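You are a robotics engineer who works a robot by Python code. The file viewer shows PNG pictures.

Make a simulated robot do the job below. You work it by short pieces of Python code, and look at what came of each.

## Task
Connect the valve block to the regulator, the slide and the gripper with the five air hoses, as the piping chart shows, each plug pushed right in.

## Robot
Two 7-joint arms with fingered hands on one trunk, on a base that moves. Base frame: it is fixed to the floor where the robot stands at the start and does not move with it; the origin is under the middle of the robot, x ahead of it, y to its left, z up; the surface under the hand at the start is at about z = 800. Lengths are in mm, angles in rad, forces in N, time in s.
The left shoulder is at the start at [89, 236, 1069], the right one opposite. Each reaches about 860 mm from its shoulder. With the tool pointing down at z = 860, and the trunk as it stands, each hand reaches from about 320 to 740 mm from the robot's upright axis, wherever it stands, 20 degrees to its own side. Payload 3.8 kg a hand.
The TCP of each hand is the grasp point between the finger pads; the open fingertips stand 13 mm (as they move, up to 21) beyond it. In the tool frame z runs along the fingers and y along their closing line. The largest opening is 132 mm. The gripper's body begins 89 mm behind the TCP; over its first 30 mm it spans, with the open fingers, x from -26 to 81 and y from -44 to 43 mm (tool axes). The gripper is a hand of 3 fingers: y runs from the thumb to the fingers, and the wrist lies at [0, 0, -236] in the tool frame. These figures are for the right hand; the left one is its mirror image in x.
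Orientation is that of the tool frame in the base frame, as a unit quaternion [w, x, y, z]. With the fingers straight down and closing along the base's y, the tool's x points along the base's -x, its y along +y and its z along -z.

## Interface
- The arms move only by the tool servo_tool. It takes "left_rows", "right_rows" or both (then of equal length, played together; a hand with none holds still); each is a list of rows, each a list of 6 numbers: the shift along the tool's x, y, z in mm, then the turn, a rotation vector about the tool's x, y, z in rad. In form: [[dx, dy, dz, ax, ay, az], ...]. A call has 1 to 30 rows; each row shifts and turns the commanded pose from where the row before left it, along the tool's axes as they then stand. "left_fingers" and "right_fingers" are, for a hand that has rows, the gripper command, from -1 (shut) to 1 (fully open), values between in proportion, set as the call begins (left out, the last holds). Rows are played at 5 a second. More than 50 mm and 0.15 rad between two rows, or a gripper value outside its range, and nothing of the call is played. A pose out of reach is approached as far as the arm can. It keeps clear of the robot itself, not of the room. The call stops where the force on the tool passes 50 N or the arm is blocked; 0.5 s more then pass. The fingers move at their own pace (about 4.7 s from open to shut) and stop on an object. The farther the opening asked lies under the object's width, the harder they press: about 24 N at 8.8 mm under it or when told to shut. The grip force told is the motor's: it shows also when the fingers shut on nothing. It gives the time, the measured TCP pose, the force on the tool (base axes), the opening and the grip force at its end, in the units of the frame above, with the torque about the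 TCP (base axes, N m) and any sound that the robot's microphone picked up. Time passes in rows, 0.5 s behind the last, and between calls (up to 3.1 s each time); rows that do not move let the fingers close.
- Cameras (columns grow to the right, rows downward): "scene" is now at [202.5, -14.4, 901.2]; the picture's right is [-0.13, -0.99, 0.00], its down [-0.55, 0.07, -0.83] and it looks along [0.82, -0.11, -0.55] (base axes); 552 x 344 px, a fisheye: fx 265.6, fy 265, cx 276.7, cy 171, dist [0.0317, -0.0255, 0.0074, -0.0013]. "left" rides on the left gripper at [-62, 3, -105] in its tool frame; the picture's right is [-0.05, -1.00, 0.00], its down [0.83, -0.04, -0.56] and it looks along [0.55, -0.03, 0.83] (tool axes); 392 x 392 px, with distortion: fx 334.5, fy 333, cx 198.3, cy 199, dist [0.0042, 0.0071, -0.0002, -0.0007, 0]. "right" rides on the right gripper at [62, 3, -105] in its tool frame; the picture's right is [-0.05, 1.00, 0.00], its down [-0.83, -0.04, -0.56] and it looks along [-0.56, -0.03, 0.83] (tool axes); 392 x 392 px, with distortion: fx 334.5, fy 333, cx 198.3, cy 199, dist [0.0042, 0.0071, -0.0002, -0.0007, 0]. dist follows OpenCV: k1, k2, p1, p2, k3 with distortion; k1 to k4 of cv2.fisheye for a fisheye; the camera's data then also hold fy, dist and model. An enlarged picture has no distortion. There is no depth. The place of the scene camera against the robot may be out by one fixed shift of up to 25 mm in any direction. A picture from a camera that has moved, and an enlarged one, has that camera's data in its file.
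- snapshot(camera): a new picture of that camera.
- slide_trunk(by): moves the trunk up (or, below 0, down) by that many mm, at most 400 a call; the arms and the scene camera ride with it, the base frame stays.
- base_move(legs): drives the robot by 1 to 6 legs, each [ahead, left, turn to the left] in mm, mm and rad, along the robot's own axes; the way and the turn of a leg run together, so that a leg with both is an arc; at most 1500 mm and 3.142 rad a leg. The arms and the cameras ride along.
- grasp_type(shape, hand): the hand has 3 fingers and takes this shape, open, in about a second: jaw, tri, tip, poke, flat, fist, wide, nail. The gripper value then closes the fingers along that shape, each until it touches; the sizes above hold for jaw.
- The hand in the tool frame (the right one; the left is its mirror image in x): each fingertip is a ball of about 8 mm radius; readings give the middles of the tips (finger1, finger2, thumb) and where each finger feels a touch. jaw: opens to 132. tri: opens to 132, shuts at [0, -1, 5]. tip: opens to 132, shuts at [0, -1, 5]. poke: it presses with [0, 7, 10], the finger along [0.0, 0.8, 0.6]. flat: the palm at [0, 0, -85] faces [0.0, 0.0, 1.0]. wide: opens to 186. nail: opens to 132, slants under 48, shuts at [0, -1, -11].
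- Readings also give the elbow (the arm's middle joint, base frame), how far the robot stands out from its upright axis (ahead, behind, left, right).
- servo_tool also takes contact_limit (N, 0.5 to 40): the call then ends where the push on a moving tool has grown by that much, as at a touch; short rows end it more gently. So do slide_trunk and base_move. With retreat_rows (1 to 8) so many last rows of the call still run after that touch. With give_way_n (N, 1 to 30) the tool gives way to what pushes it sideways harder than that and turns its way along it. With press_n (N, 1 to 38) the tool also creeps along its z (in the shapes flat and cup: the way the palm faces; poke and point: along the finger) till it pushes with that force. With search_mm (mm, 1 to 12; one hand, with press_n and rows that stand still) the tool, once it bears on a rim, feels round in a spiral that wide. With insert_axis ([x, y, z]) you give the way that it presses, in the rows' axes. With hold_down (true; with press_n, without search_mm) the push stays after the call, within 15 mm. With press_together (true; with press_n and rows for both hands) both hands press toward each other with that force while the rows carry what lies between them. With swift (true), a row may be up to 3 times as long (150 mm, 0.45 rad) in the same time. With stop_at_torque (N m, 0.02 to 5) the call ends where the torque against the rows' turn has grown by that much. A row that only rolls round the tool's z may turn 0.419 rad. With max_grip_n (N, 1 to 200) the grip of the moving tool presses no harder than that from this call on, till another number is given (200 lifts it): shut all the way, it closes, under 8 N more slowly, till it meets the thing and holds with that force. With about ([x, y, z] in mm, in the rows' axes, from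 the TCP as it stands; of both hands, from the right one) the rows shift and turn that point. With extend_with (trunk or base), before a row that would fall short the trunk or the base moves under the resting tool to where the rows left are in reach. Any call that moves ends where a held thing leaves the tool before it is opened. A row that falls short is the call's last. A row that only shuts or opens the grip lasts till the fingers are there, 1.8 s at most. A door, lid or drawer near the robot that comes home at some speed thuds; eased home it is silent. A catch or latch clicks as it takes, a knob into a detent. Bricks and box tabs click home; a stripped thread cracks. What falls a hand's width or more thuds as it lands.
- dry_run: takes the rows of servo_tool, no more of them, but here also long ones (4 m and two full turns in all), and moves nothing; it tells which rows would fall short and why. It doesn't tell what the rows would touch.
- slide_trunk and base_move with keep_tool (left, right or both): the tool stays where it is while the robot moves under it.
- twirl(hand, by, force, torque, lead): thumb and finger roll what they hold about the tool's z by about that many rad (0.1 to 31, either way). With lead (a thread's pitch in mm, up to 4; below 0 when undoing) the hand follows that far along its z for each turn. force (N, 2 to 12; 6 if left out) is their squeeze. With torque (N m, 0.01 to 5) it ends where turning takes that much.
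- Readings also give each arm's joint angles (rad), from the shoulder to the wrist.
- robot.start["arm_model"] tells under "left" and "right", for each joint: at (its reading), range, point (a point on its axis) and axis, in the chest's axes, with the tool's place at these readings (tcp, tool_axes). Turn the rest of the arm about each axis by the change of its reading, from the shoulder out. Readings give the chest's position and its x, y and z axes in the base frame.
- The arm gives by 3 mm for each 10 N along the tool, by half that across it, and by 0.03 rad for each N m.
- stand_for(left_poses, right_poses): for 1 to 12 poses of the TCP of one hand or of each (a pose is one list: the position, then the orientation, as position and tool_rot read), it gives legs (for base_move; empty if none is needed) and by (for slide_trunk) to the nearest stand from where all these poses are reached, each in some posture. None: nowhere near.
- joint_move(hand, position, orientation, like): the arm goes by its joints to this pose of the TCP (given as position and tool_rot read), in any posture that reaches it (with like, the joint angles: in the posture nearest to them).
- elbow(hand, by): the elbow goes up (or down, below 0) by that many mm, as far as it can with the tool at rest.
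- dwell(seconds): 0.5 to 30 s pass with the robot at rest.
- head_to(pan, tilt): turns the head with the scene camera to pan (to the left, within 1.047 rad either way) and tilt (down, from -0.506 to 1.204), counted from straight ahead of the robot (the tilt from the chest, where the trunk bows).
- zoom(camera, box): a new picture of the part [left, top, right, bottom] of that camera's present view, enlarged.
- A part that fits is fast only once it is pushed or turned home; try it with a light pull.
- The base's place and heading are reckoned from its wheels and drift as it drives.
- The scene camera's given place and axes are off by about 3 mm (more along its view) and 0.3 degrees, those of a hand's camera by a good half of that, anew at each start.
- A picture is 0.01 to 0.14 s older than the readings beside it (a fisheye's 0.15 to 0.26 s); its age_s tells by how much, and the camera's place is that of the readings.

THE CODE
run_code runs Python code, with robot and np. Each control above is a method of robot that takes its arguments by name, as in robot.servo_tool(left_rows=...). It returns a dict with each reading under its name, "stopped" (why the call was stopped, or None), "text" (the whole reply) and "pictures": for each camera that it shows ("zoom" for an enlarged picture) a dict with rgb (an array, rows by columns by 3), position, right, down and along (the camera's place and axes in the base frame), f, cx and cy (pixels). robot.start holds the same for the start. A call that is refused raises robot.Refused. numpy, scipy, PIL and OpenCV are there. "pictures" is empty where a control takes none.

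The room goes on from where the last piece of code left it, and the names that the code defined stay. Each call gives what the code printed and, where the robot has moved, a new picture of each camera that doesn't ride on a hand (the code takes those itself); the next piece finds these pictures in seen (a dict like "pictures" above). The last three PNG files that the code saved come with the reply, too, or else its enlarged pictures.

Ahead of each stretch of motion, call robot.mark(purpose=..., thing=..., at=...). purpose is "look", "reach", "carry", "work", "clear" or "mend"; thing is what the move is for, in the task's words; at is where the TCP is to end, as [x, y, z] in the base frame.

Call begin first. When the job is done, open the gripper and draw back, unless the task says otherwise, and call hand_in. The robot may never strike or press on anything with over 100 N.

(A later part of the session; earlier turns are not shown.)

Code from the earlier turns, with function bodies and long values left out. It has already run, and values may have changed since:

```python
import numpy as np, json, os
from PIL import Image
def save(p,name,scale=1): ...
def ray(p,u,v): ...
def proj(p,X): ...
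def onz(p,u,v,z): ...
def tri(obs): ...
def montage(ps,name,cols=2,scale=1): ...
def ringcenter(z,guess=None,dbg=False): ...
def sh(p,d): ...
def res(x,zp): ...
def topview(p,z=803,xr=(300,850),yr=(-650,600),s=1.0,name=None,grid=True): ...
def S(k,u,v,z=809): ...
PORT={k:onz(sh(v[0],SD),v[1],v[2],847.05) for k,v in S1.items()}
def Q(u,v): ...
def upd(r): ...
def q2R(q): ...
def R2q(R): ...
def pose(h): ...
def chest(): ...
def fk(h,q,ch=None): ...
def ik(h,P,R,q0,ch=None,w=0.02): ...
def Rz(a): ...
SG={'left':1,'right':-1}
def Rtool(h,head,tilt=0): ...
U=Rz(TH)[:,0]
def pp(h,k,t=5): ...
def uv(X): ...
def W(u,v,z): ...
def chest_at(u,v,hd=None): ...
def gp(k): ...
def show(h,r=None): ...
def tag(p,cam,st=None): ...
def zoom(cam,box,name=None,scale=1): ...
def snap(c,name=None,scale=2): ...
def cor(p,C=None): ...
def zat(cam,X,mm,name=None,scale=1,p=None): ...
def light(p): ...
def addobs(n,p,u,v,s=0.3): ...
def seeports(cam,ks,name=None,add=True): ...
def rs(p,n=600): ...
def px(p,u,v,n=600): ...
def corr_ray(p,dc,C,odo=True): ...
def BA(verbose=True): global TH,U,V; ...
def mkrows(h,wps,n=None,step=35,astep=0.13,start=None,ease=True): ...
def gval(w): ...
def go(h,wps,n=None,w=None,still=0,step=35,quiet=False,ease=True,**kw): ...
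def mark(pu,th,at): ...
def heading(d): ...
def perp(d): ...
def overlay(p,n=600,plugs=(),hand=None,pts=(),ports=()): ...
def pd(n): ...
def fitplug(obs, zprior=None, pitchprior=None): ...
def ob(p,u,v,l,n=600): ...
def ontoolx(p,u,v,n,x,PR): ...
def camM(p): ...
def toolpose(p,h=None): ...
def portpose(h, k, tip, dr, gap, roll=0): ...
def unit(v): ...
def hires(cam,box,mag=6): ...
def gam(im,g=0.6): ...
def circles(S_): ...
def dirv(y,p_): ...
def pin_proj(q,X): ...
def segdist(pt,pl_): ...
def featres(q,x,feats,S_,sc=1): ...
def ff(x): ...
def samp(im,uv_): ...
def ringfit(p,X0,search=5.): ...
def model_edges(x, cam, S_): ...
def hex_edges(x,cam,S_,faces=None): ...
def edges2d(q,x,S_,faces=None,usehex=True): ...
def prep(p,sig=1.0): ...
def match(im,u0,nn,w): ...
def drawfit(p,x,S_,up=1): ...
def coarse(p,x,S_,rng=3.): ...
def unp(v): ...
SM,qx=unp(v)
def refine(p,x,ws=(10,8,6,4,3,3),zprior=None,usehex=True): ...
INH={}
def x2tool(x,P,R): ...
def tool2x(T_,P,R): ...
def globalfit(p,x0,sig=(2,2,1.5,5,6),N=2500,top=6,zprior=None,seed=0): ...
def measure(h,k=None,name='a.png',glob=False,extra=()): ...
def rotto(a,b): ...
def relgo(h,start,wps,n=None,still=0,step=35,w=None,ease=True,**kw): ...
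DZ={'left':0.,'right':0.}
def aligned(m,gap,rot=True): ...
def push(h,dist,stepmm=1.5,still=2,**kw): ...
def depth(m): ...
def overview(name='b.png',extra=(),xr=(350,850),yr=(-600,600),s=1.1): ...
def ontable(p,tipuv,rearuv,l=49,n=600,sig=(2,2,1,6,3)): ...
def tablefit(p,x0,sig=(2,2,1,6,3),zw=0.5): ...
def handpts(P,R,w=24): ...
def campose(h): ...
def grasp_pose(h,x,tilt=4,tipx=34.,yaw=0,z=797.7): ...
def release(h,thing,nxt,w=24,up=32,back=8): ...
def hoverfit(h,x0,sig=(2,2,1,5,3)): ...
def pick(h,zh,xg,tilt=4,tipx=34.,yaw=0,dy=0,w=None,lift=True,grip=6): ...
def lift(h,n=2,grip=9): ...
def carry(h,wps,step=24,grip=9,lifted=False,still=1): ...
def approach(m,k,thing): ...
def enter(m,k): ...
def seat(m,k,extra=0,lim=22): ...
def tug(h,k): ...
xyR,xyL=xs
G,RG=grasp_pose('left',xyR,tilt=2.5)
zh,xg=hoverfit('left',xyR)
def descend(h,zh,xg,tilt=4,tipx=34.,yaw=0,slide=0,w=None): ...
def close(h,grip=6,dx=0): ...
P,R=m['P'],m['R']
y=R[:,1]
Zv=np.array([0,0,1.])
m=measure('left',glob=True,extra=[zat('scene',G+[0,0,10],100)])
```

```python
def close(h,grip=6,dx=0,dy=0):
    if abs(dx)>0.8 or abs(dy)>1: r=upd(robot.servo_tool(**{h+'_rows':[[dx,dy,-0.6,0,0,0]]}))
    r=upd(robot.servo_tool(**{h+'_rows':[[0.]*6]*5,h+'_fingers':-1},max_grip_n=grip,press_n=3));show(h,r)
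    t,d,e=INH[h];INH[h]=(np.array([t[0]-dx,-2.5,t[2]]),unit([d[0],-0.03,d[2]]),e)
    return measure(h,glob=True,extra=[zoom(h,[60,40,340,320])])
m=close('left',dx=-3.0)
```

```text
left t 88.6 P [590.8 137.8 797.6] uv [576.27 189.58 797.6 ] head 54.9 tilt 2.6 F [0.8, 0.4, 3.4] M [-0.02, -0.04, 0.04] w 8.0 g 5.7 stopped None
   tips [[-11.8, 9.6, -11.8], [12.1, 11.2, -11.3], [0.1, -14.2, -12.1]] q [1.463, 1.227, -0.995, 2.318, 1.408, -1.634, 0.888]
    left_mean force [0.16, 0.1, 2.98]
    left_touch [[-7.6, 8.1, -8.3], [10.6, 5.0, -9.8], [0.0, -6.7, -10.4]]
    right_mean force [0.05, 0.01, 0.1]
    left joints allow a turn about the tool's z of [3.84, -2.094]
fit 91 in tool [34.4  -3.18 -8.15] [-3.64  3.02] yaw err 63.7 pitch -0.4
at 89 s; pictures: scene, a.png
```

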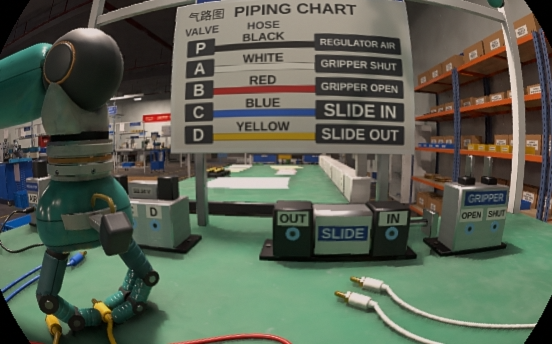

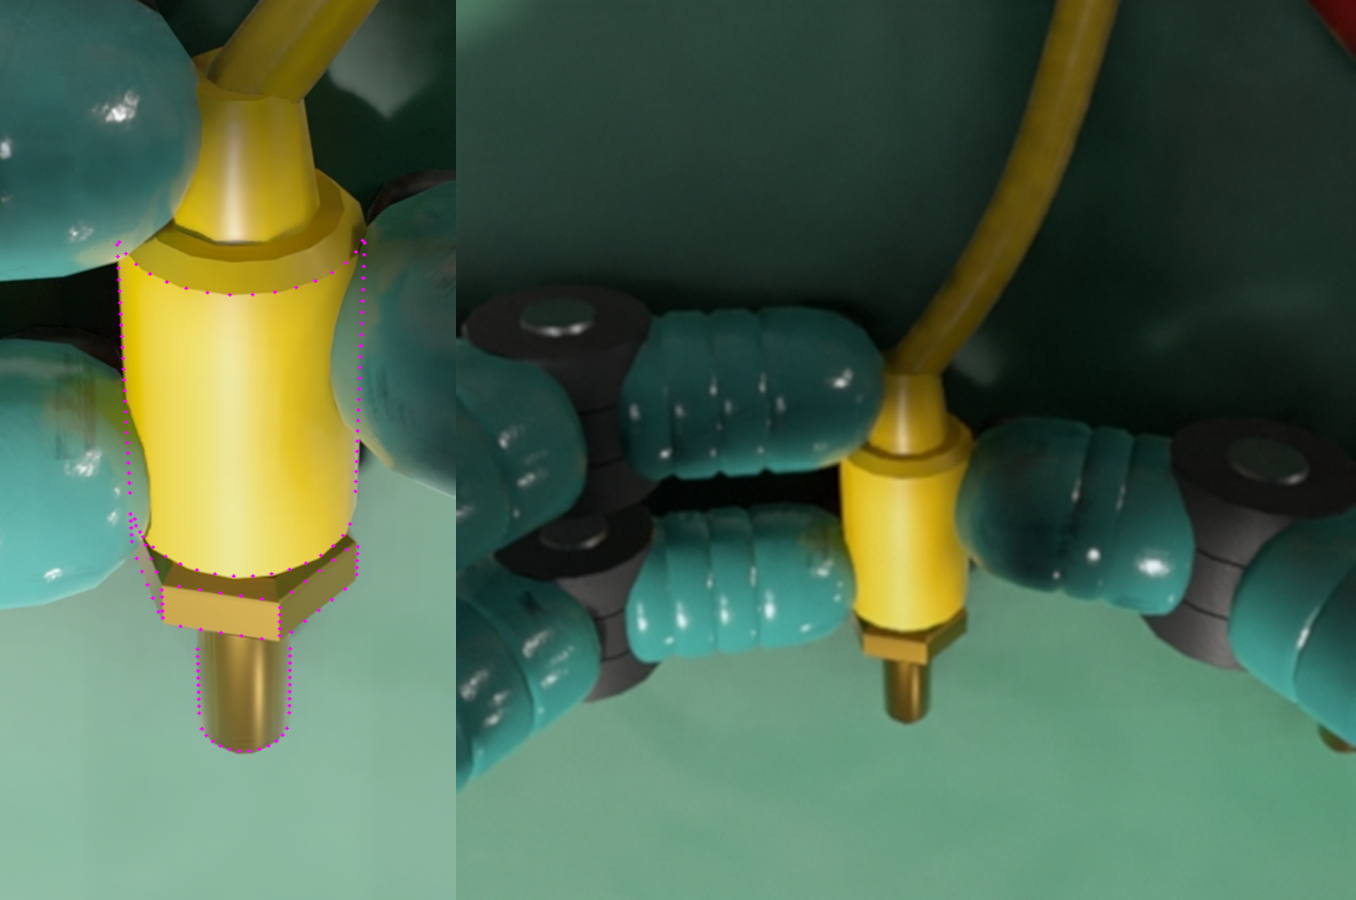

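```python
Pp,Rp=portpose('left','OUT',INH['left'][0],INH['left'][1],18)
mark('carry','yellow hose plug',Pp)
r=carry('left',[(W(630,160,826),Rtool('left',25,3)),(W(675,60,833),Rtool('left',-8,3)),(Pp,Rp,3.5)],step=18)
m=measure('left','OUT',extra=[zat('scene',PORT['OUT']-20*U,90)]);snap('scene','b.png',2.5);
```

```text
left t 92.7 P [699.8 -49.7 832.5] uv [701.45  12.47 832.5 ] head -8.8 tilt 2.9 F [1.0, -0.1, -0.3] M [-0.01, -0.01, 0.0] w 6.4 g 6.1 stopped None
   tips [[-11.5, 9.1, -11.6], [12.1, 11.2, -11.3], [0.1, -14.2, -12.1]] q [1.808, 0.66, -1.108, 1.623, 1.395, -1.677, -0.314]
    left_touch [[-5.3, 7.5, -9.9], [10.6, 5.0, -10.3], [1.1, -7.3, -10.4]]
    left joints allow a turn about the tool's z of [2.618, -3.316]
fit 87 in tool [34.76 -4.48 -7.33] [-6.06  2.97] yaw err 2.2 pitch -0.1
ring n 120 at [754.78  15.69 845.23] plane [755.58  15.71 844.62] port-tip [16.74  2.06  4.76]
at 93 s; pictures: scene, a.png, b.png
```

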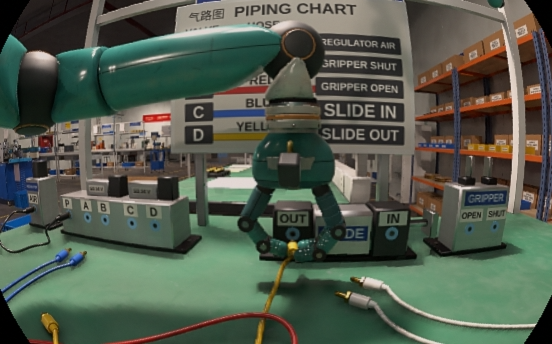

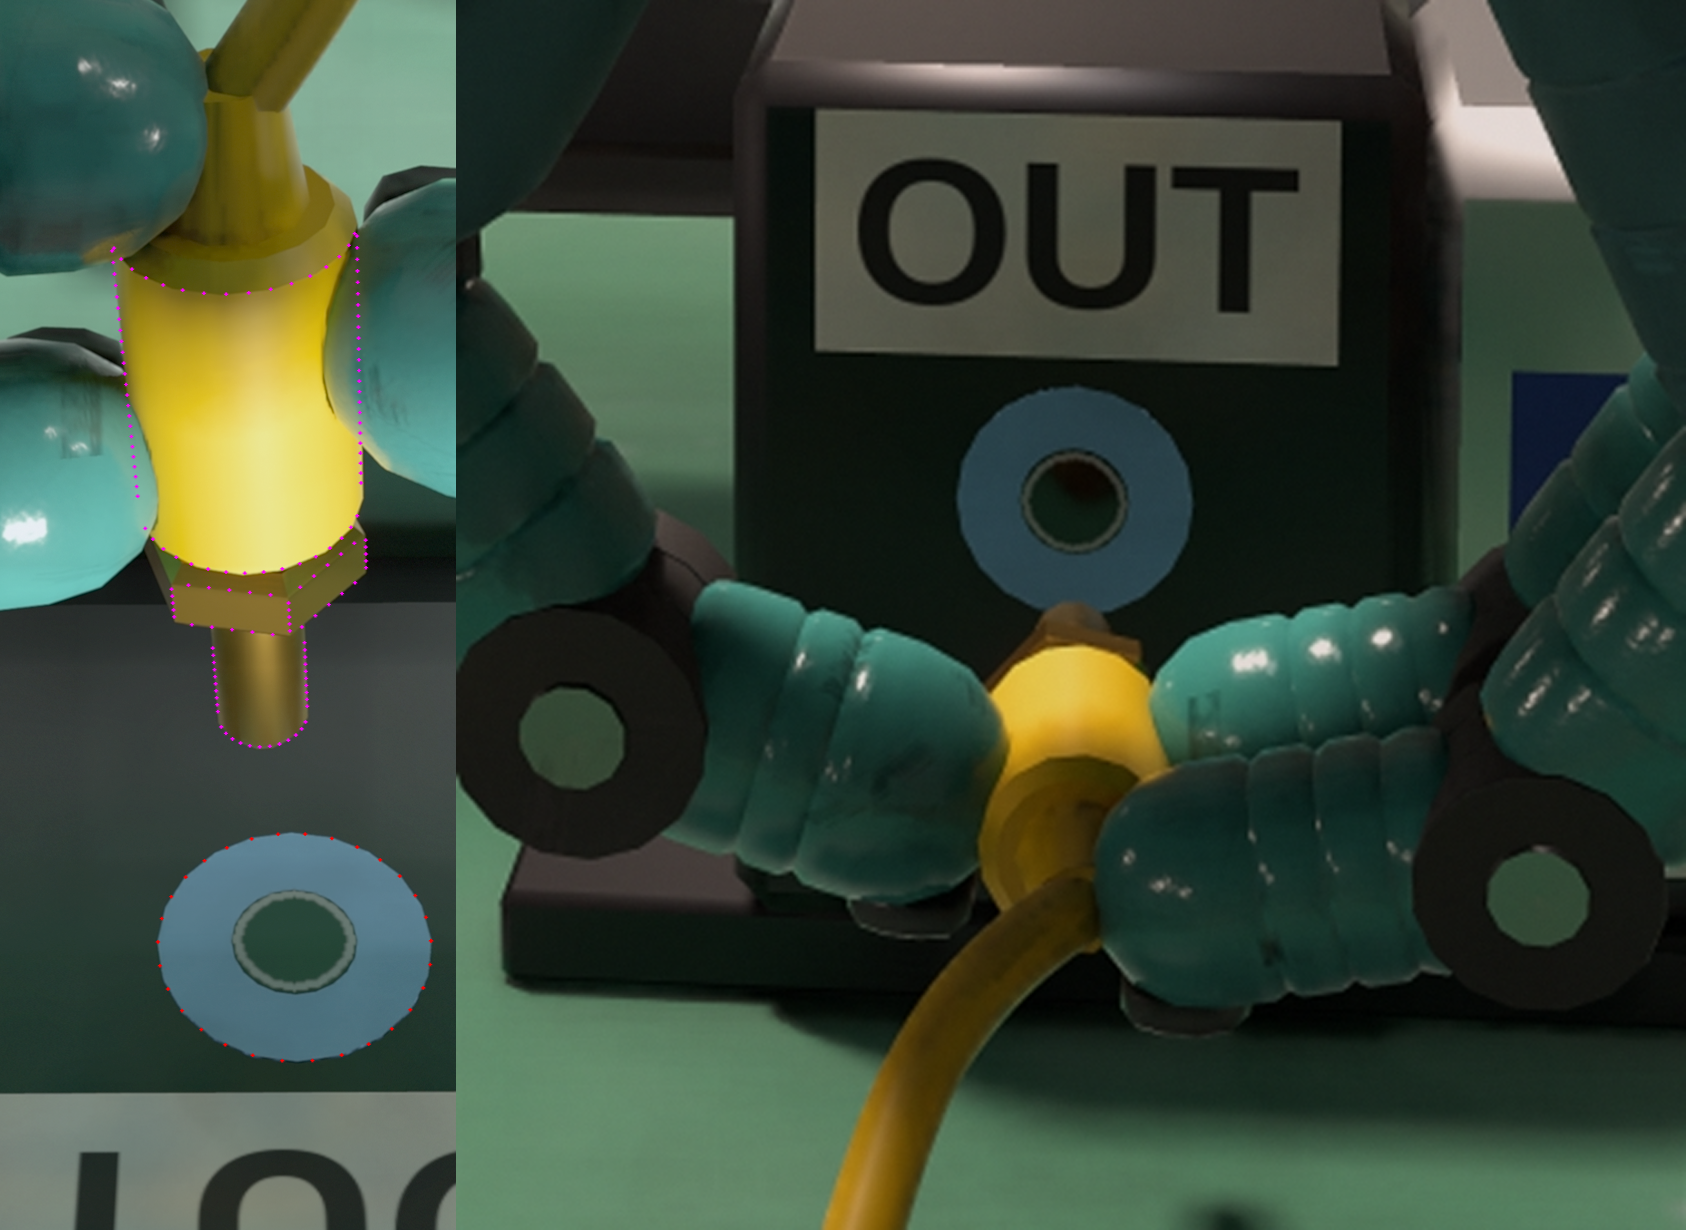

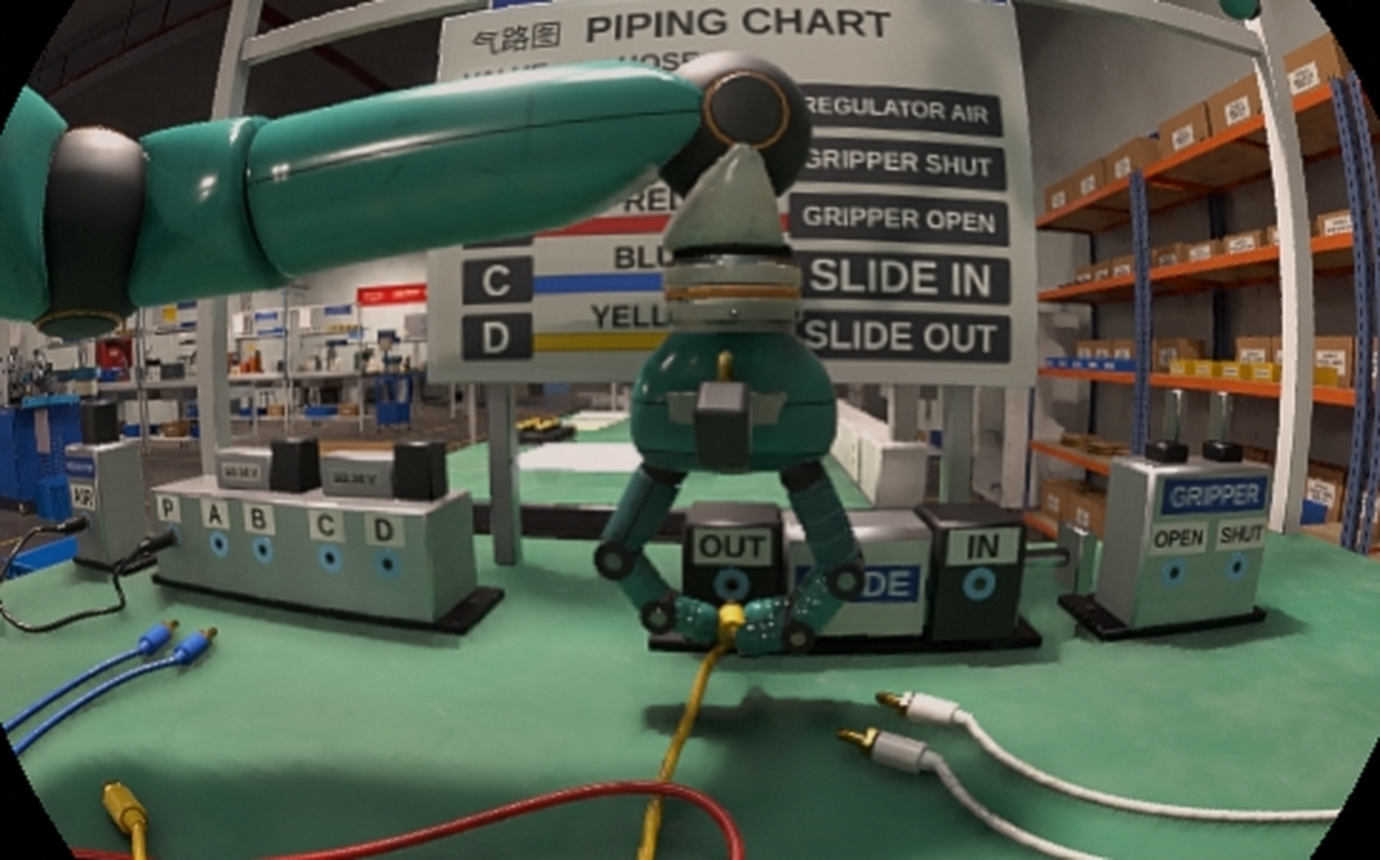

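```python
DZ['left']=-0.2
def plugin(m,k,thing):
    h=m['h'];m=approach(m,k,thing);e=uv(m['X']-m['x'][:3])
    if not(abs(e[1])<1.6 and abs(e[2])<1.6 and e[0]>0.8): print('NOT LINED UP');return m,False
    m=enter(m,k);e=uv(m['X']-m['x'][:3])
    if not(depth(m)>2.8 and abs(e[1])<0.8 and abs(e[2])<1.6): print('NOT ENTERED');return m,False
    m,r=seat(m,k)
    if not(depth(m)>13 and 'snap' in str(r.get('heard'))): print('NOT HOME');return m,False
    m=tug(h,k);return m,depth(m)>13
m,ok=plugin(m,'OUT','yellow hose plug into slide OUT');print(ok)
```

```text
left t 93.7 P [715.6 -49.4 835.9] uv [717.16  14.17 835.9 ] head -10.7 tilt 2.9 F [0.6, 0.5, 0.1] M [-0.01, -0.01, 0.03] w 6.4 g 6.4 stopped None
   tips [[-11.5, 9.1, -11.6], [12.1, 11.2, -11.3], [0.1, -14.2, -12.1]] q [1.82, 0.66, -1.103, 1.571, 1.4, -1.676, -0.393]
    left_touch [[-5.2, 6.6, -11.0], [10.8, 5.4, -10.0], [0.9, -7.1, -10.4]]
    left joints allow a turn about the tool's z of [2.618, -3.491]
fit 88 in tool [34.78 -4.53 -7.43] [-6.15  2.75] yaw err 0.5 pitch 0.1
ring n 102 at [754.82  17.04 844.52] plane [755.58  17.02 843.84] port-tip [ 3.04 -0.14  0.06]
left t 95.2 P [722.4 -49.1 835.5] uv [723.91  15.07 835.5 ] head -10.8 tilt 2.9 F [-2.6, -0.2, 0.4] M [0.03, -0.05, -0.04] w 6.2 g 9.0 stopped None
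   tips [[-11.5, 9.1, -11.6], [12.1, 11.2, -11.3], [0.6, -12.4, -12.4]] q [1.824, 0.653, -1.105, 1.541, 1.396, -1.672, -0.415]
    left_touch [[-4.6, 7.0, -10.6], [11.7, 4.6, -10.3], [0.9, -7.3, -10.0]]
    left joints allow a turn about the tool's z of [2.443, -3.491]
fit 73 in tool [34.43 -4.51 -6.93] [-6.29  3.93] yaw err 0.6 pitch -0.9
ring n 95 at [754.46  17.25 845.67] plane [755.58  17.22 844.59] port-tip [-3.72  0.02  0.49]
depth 3.47
left t 97.7 P [733.4 -51.2 835.4] uv [735.05  13.95 835.4 ] head -11.3 tilt 3.0 F [-23.0, 3.3, 0.5] M [-0.05, -0.22, 0.01] w 5.1 g 14.8 stopped None
   tips [[-12.4, 6.9, -12.4], [12.1, 11.2, -11.3], [0.3, -12.1, -12.4]] q [1.834, 0.632, -1.108, 1.473, 1.393, -1.669, -0.471]
    left_mean force [-22.06, 4.71, 0.92]
    left_touch [[-6.0, 4.9, -7.8], [10.1, 4.1, -10.4], [1.0, -5.9, -10.8]]
    right_mean force [0.26, -0.15, 0.24]
    left joints allow a turn about the tool's z of [2.443, -3.491]
    heard snap
fit 56 in tool [33.59 -5.01 -7.74] [-8.16  3.19] yaw err 2.0 pitch -0.3
ring n 21 at [749.2   16.96 852.02] plane [755.58  16.7  845.07] port-tip [-13.85  -0.87  -0.02]
pushed 19.472568393412445 depth 13.95
left t 99.2 P [730.9 -50.2 836.1] uv [732.47  14.73 836.1 ] head -10.7 tilt 3.2 F [7.2, -0.5, -0.4] M [0.01, 0.05, -0.03] w 4.4 g 15.3 stopped None
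   tips [[-11.9, 8.7, -11.2], [12.2, 11.0, -9.7], [0.3, -12.1, -12.4]] q [1.829, 0.641, -1.103, 1.503, 1.386, -1.674, -0.443]
    left_mean force [7.16, -1.07, -0.48]
    left_touch [[-5.2, 7.2, -11.2], [10.9, 6.0, -10.0], [0.8, -6.4, -10.6]]
    right_mean force [0.38, -0.04, -0.1]
    left joints allow a turn about the tool's z of [2.443, -3.491]
fit 54 in tool [35.26 -4.28 -6.66] [-6.95  3.95] yaw err 1.2 pitch -0.8
ring n 29 at [754.59  16.56 844.8 ] plane [755.58  16.53 843.75] port-tip [-13.61  -0.15  -0.27]
depth 14.06
True
at 99 s; pictures: scene, b.png, a.png
```

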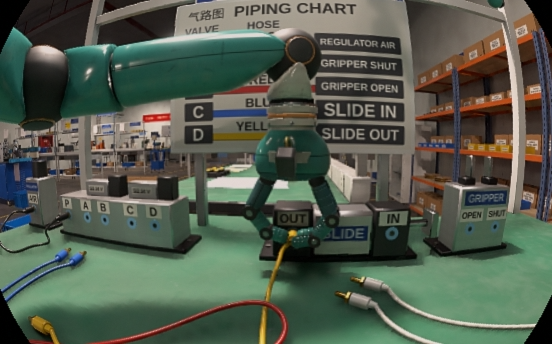

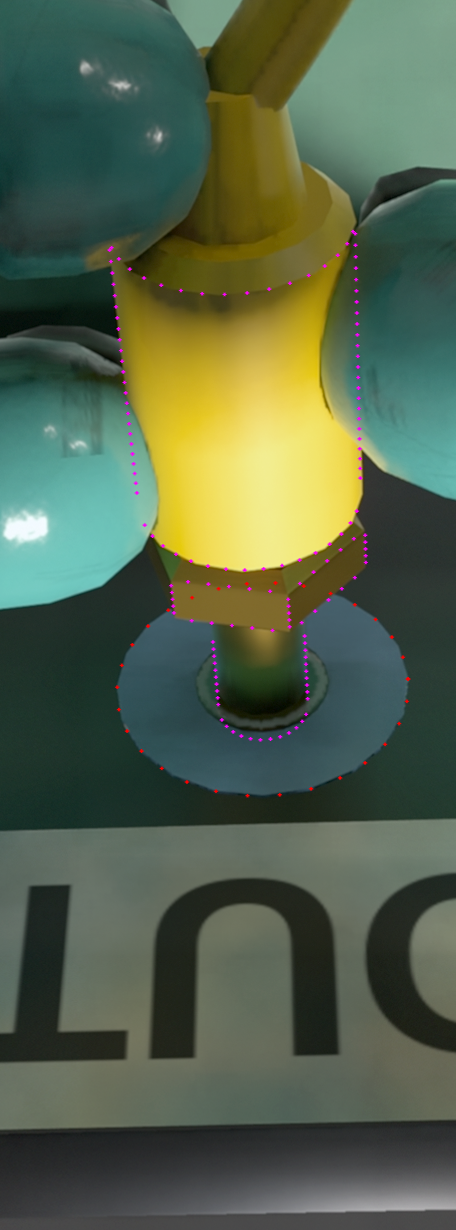

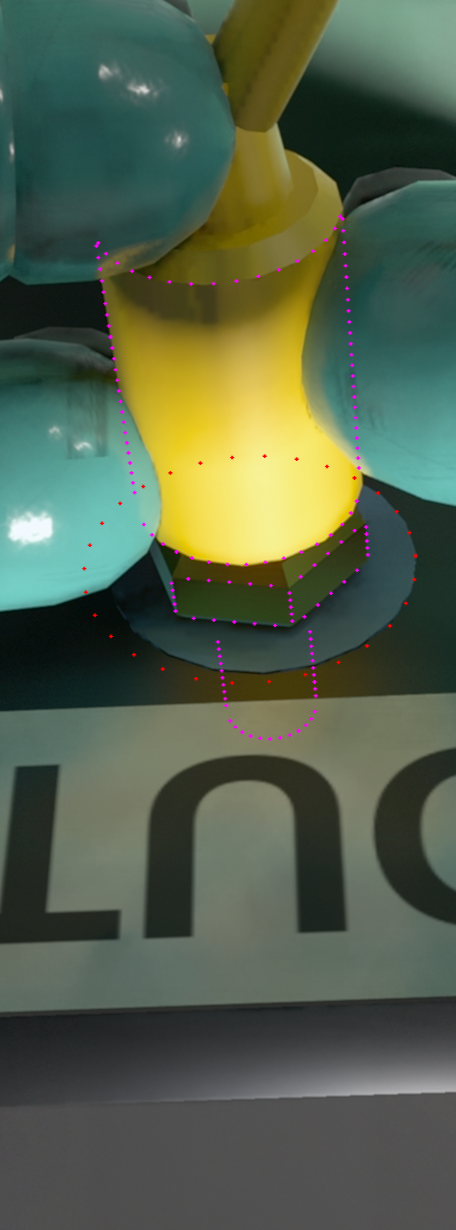

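```python
zy=zoom('scene',[15,289,70,344]);montage([rs(zy)],'a.png',cols=1);overview();
```

```text
at 99 s; pictures: a.png, b.png
```

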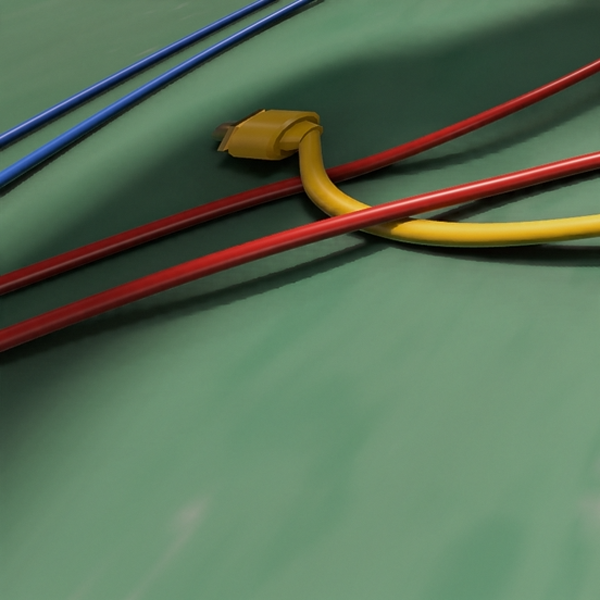

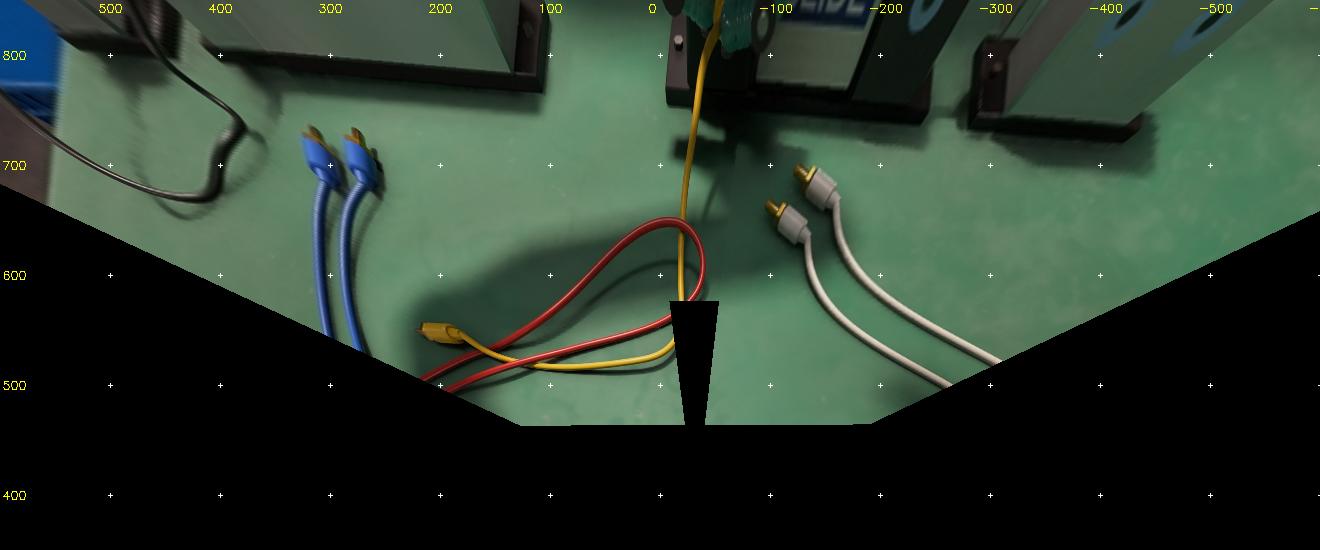

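```python
x0=np.r_[548,212,803,np.radians(78),np.radians(-8),0];z=zat('scene',x0[:3]-20*dirv(*x0[3:5]),55);xyL=tablefit(z,x0,sig=(4,5,2,8,5))
Image.fromarray(drawfit(z,xyL,SM)).save('b.png')
G,RG=grasp_pose('left',xyL,tilt=0);print(uv(G),ik('left',G,RG,[1.42,1.17,-0.87,2.42,1.43,-1.8,1.05]))
P,R=campose('left')
wps=[(W(640,90,880),Rtool('left',25,3)),(G+[0,0,50],RG),(G+[0,0,24],RG,2)]
t=robot.dry_run(left_rows=mkrows('left',[(P+[0,0,32],None)]+wps+[(G,RG)],start=(P,R)))['text'];print(t)
if t.startswith('every row') and np.linalg.norm(xyL[:3]-x0[:3])<15:
    r=release('left','yellow hose plug',None,back=6)
    mark('reach','yellow hose second plug',G)
    r=relgo('left',campose('left'),wps,still=1,w=20)
    zh,xg=hoverfit('left',xyL);P,R=toolpose(zh);print(x2tool(xg,P,R)[:2])
    montage([drawfit(zh,xg,SM),rs(snap('left'),850)],'a.png')
```

```text
fit 106 tip [546.68 216.74 804.28] uv [525.33 264.3  804.28] head,pitch [80.94 -8.36]
[523.8  230.69 797.7 ] (array([ 1.22,  1.41, -0.78,  2.49,  1.45, -1.58,  1.29]), 0.0, 0.0)
every row is in reach
left fingertips at the last pose, as now bent (base frame): [[543.0, 170.0, 810.0], [550.0, 193.0, 809.0], [525.0, 185.0, 811.0]]
left t 102.4 P [722.5 -49.3 868.1] uv [724.03  14.88 868.1 ] head -10.7 tilt 3.2 F [-0.9, 0.3, 0.2] M [0.02, 0.02, 0.02] w 25.1 g 0.0 stopped None
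   tips [[-11.5, 19.7, -10.9], [12.6, 20.0, -11.6], [0.0, -21.1, -12.1]] q [1.868, 0.656, -1.068, 1.538, 1.428, -1.728, -0.414]
    left joints allow a turn about the tool's z of [2.443, -3.491]
left t 106.0 P [539.6 184.  823.1] uv [521.18 231.07 823.1 ] head 80.8 tilt -0.1 F [0.3, -0.6, 0.4] M [-0.02, 0.03, -0.02] w 19.9 g 0.1 stopped None
   tips [[-13.0, 17.7, -10.1], [11.6, 18.6, -10.1], [0.9, -18.3, -11.7]] q [1.435, 1.496, -0.946, 2.505, 1.559, -1.513, 1.302]
    left joints allow a turn about the tool's z of [4.189, -1.571]
fit 114 tip [546.01 217.7  805.15] uv [524.58 265.2  805.15] head,pitch [81.47 -7.96]
(array([34.74, -1.36, 18.99]), array([ 0.99, -0.01,  0.14]))
at 106 s; pictures: scene, b.png, a.png
```

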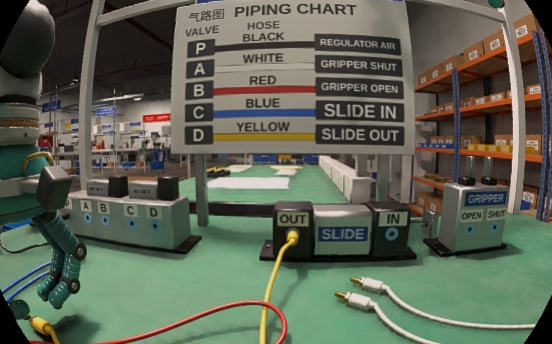

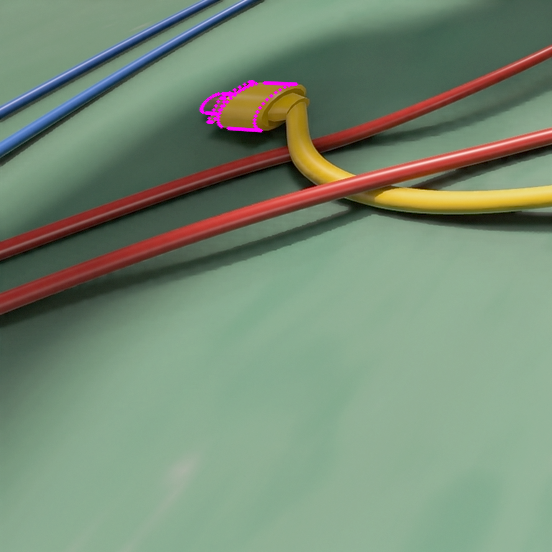

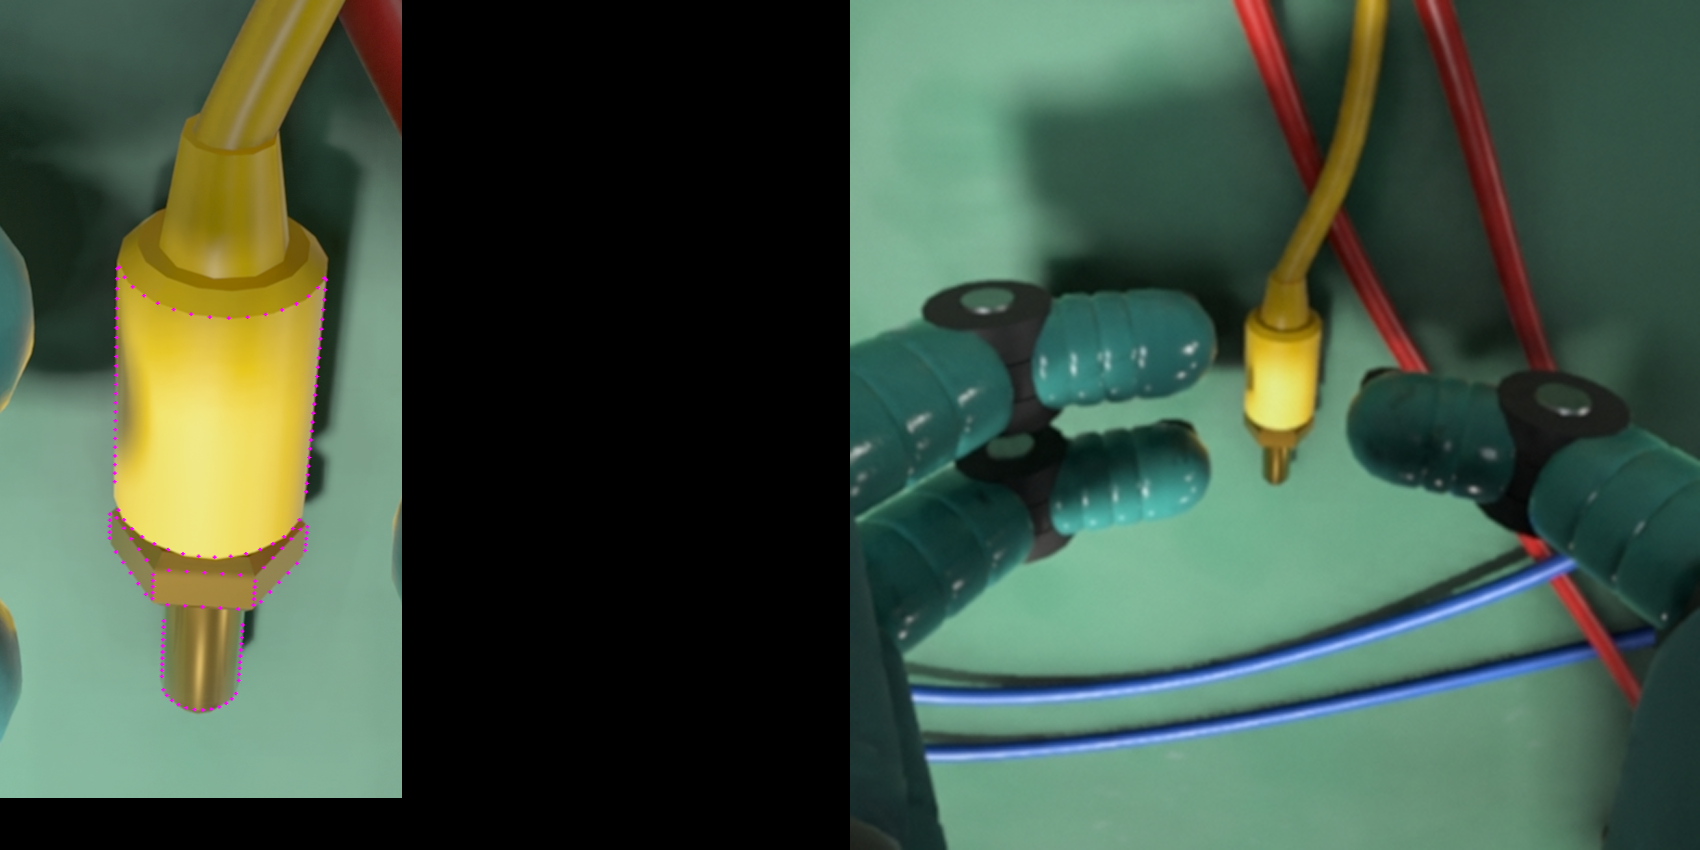

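```python
r=descend('left',zh,xg,tilt=0,slide=4)
m=measure('left',glob=True,name='b.png',extra=[snap('left')])
if r['left_position'][2]<800.5: m=close('left',dx=float(np.clip(INH['left'][0][0]-33.5,-4,4)))
```

```text
left t 108.3 P [544.3 182.9 800.6] uv [525.96 230.39 800.6 ] head 81.7 tilt 0.1 F [-0.4, 0.4, 1.9] M [-0.02, 0.06, -0.01] w 19.8 g 0.1 stopped stopped in row 8 (left hand): the force on the tool changed by as much as was asked; the commanded pose now lies on the row's line, as far along as the tool got
   tips [[-13.0, 17.7, -10.1], [11.6, 18.6, -10.1], [0.9, -18.3, -11.7]] q [1.381, 1.473, -0.979, 2.489, 1.468, -1.485, 1.312]
    left joints allow a turn about the tool's z of [4.189, -1.571]
    stopped in row 8 (left hand) the force on the tool changed by as much as was asked; the commanded pose now lies on the row's line, as far along as the tool got
expected contact 797.5017359012522
fit 96 in tool [33.52 -5.55 -5.35] [-2.17  7.06] yaw err 88.9 pitch -7.0
at 108 s; pictures: scene, b.png
```

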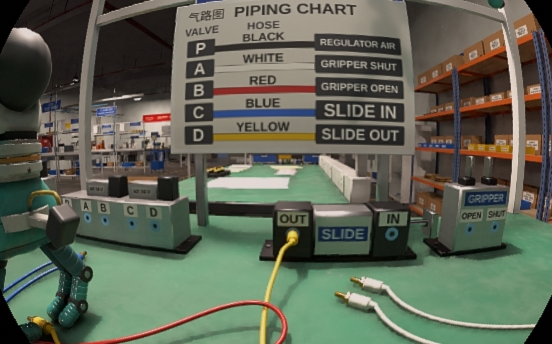

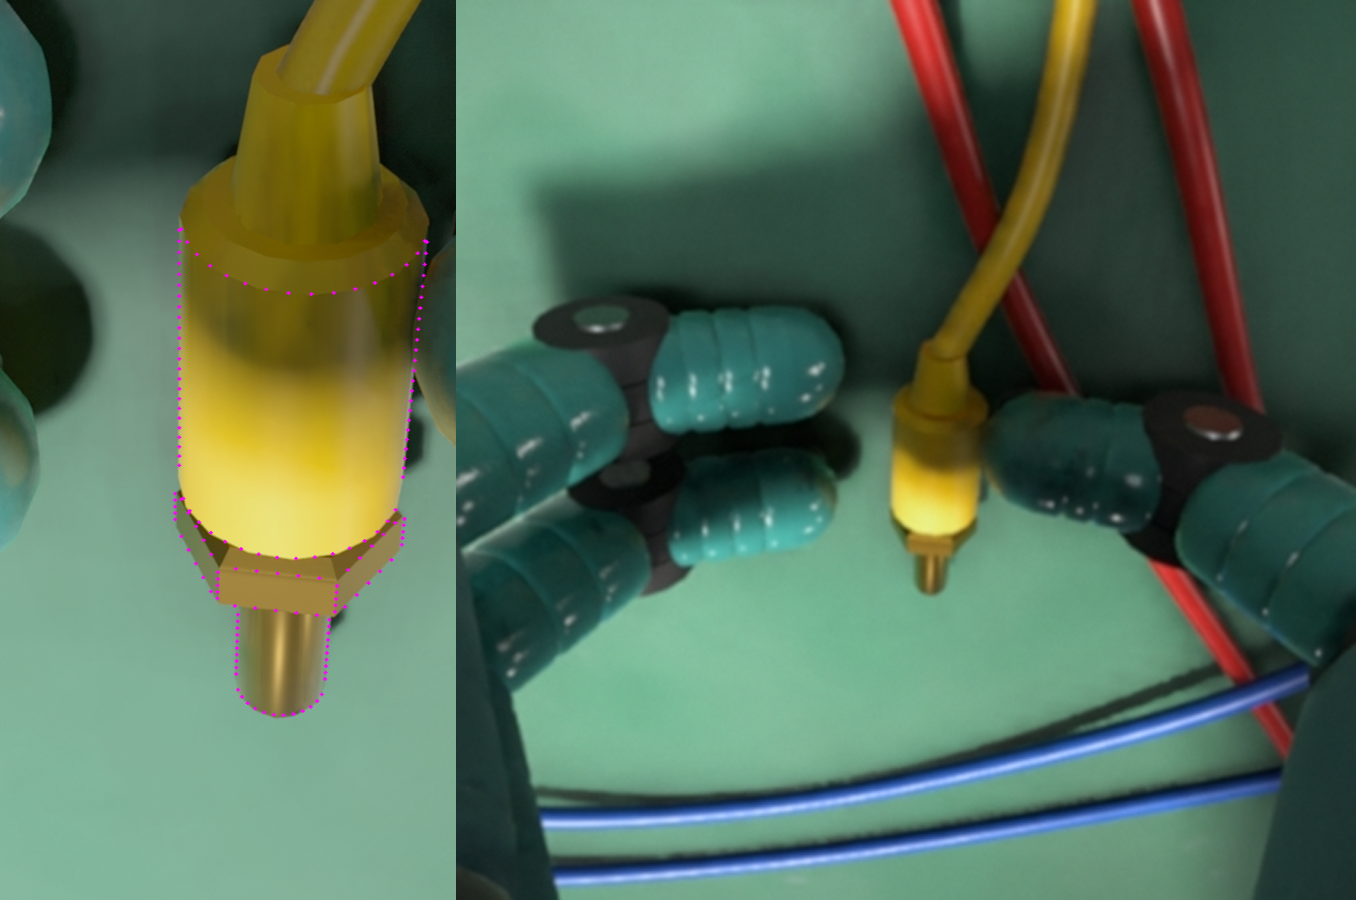

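```python
r=upd(robot.servo_tool(left_rows=[[0,2,-0.7,0,0,0],[0,2.5,0.7,0,0,0],[0,0,1.5,0,0,0]]));show('left',r)
INH['left']=(INH['left'][0]+[0,0,-1.5],)+INH['left'][1:]
m=close('left')
```

```text
left t 109.1 P [547.1 182.3 799.9] uv [528.8  230.04 799.9 ] head 81.7 tilt 0.2 F [-0.8, 0.9, 5.7] M [0.03, 0.11, -0.01] w 20.2 g 0.1 stopped None
   tips [[-13.0, 17.7, -10.1], [11.6, 18.6, -10.1], [0.0, -20.1, -10.7]] q [1.384, 1.466, -0.979, 2.475, 1.471, -1.489, 1.302]
    left joints allow a turn about the tool's z of [4.189, -1.745]
left t 111.6 P [547.4 183.9 797.9] uv [528.96 231.66 797.9 ] head 81.7 tilt 0.1 F [0.5, 1.3, 3.0] M [0.01, 0.04, 0.0] w 6.8 g 6.3 stopped None
   tips [[-12.0, 8.6, -11.2], [11.7, 10.3, -11.1], [-0.1, -14.1, -13.3]] q [1.384, 1.464, -0.981, 2.475, 1.466, -1.489, 1.304]
    left_mean force [-0.27, 0.5, 2.27]
    left_touch [[-4.5, 5.8, -9.8], [11.1, 4.0, -8.7], [1.5, -8.3, -9.6]]
    right_mean force [0.02, -0.15, -0.33]
    left joints allow a turn about the tool's z of [4.189, -1.745]
fit 80 in tool [34.14 -6.09 -6.64] [-7.63  3.88] yaw err 94.4 pitch -3.8
at 112 s; pictures: scene, a.png
```

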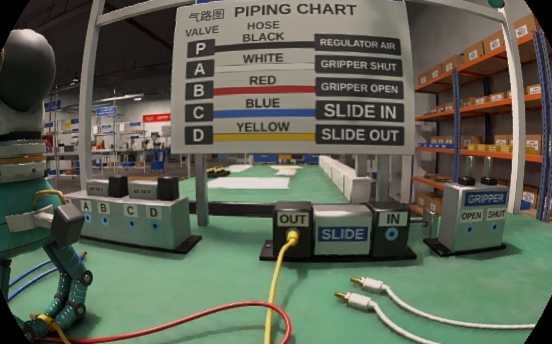

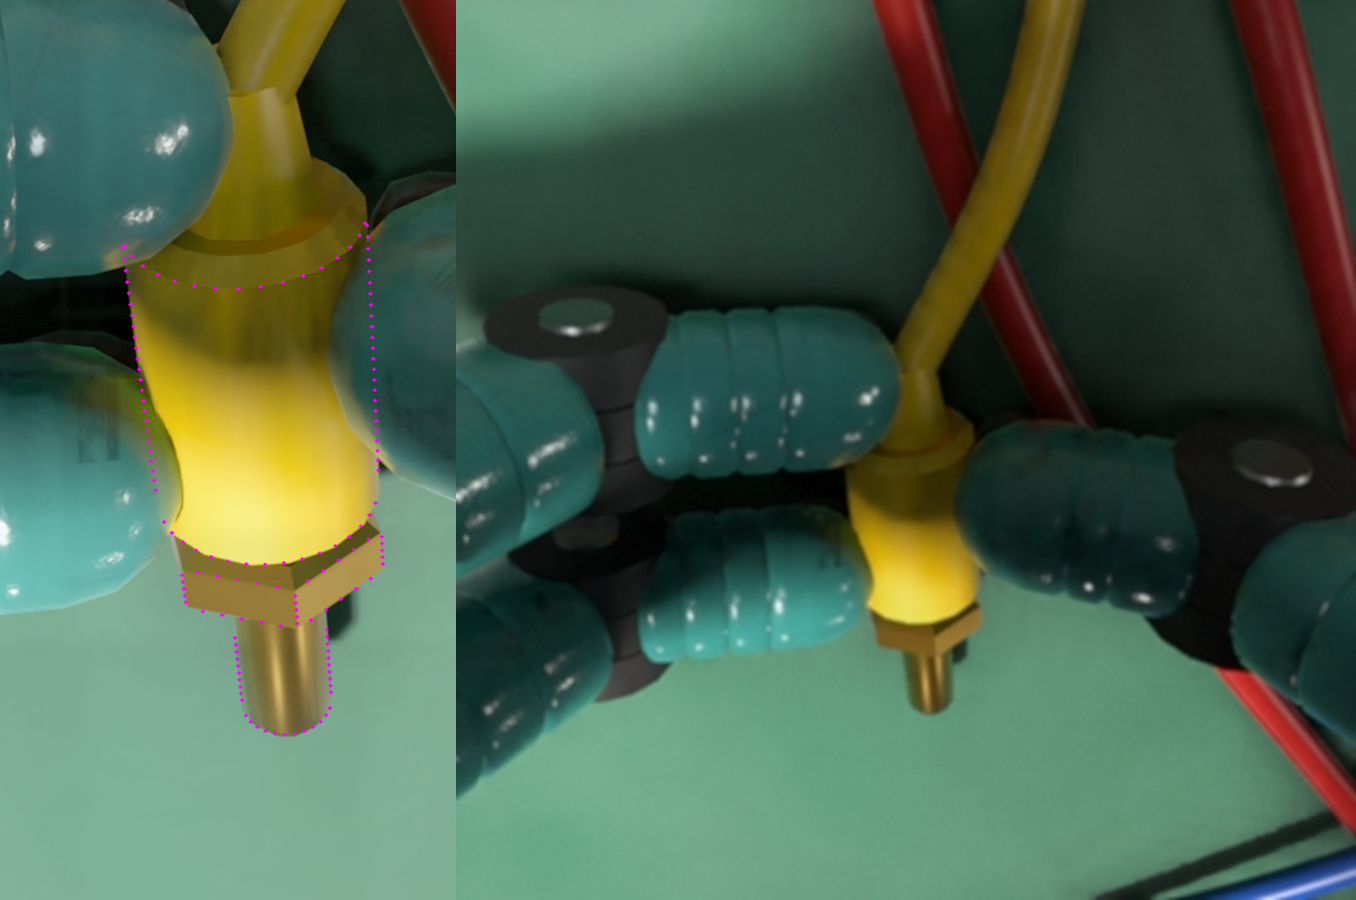

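```python
Pp,Rp=portpose('left','D',INH['left'][0],INH['left'][1],18);Pp[2]+=1.5
mark('carry','yellow hose second plug',Pp)
r=carry('left',[(W(555,228,828),Rtool('left',55,2)),(W(615,222,833),Rtool('left',18,3))],step=16,grip=8,still=0)
m=measure('left',extra=[snap('left')]);snap('scene','b.png',2.5);
```

```text
left t 114.6 P [632.5 164.8 831.9] uv [615.42 220.17 831.9 ] head 18.0 tilt 2.9 F [-0.5, 0.1, -0.5] M [-0.02, 0.01, 0.03] w 4.4 g 4.9 stopped None
   tips [[-12.0, 8.6, -11.2], [11.7, 9.7, -10.1], [-0.2, -14.1, -12.3]] q [1.513, 1.337, -0.955, 2.213, 1.503, -1.599, 0.059]
    left_touch [[-5.0, 6.4, -10.4], [10.1, 4.3, -8.8], [0.8, -8.1, -9.5]]
    left joints allow a turn about the tool's z of [2.967, -2.967]
fit 83 in tool [34.31 -6.73 -3.84] [-8.79  5.74] yaw err 31.7 pitch -2.9
at 115 s; pictures: scene, a.png, b.png
```

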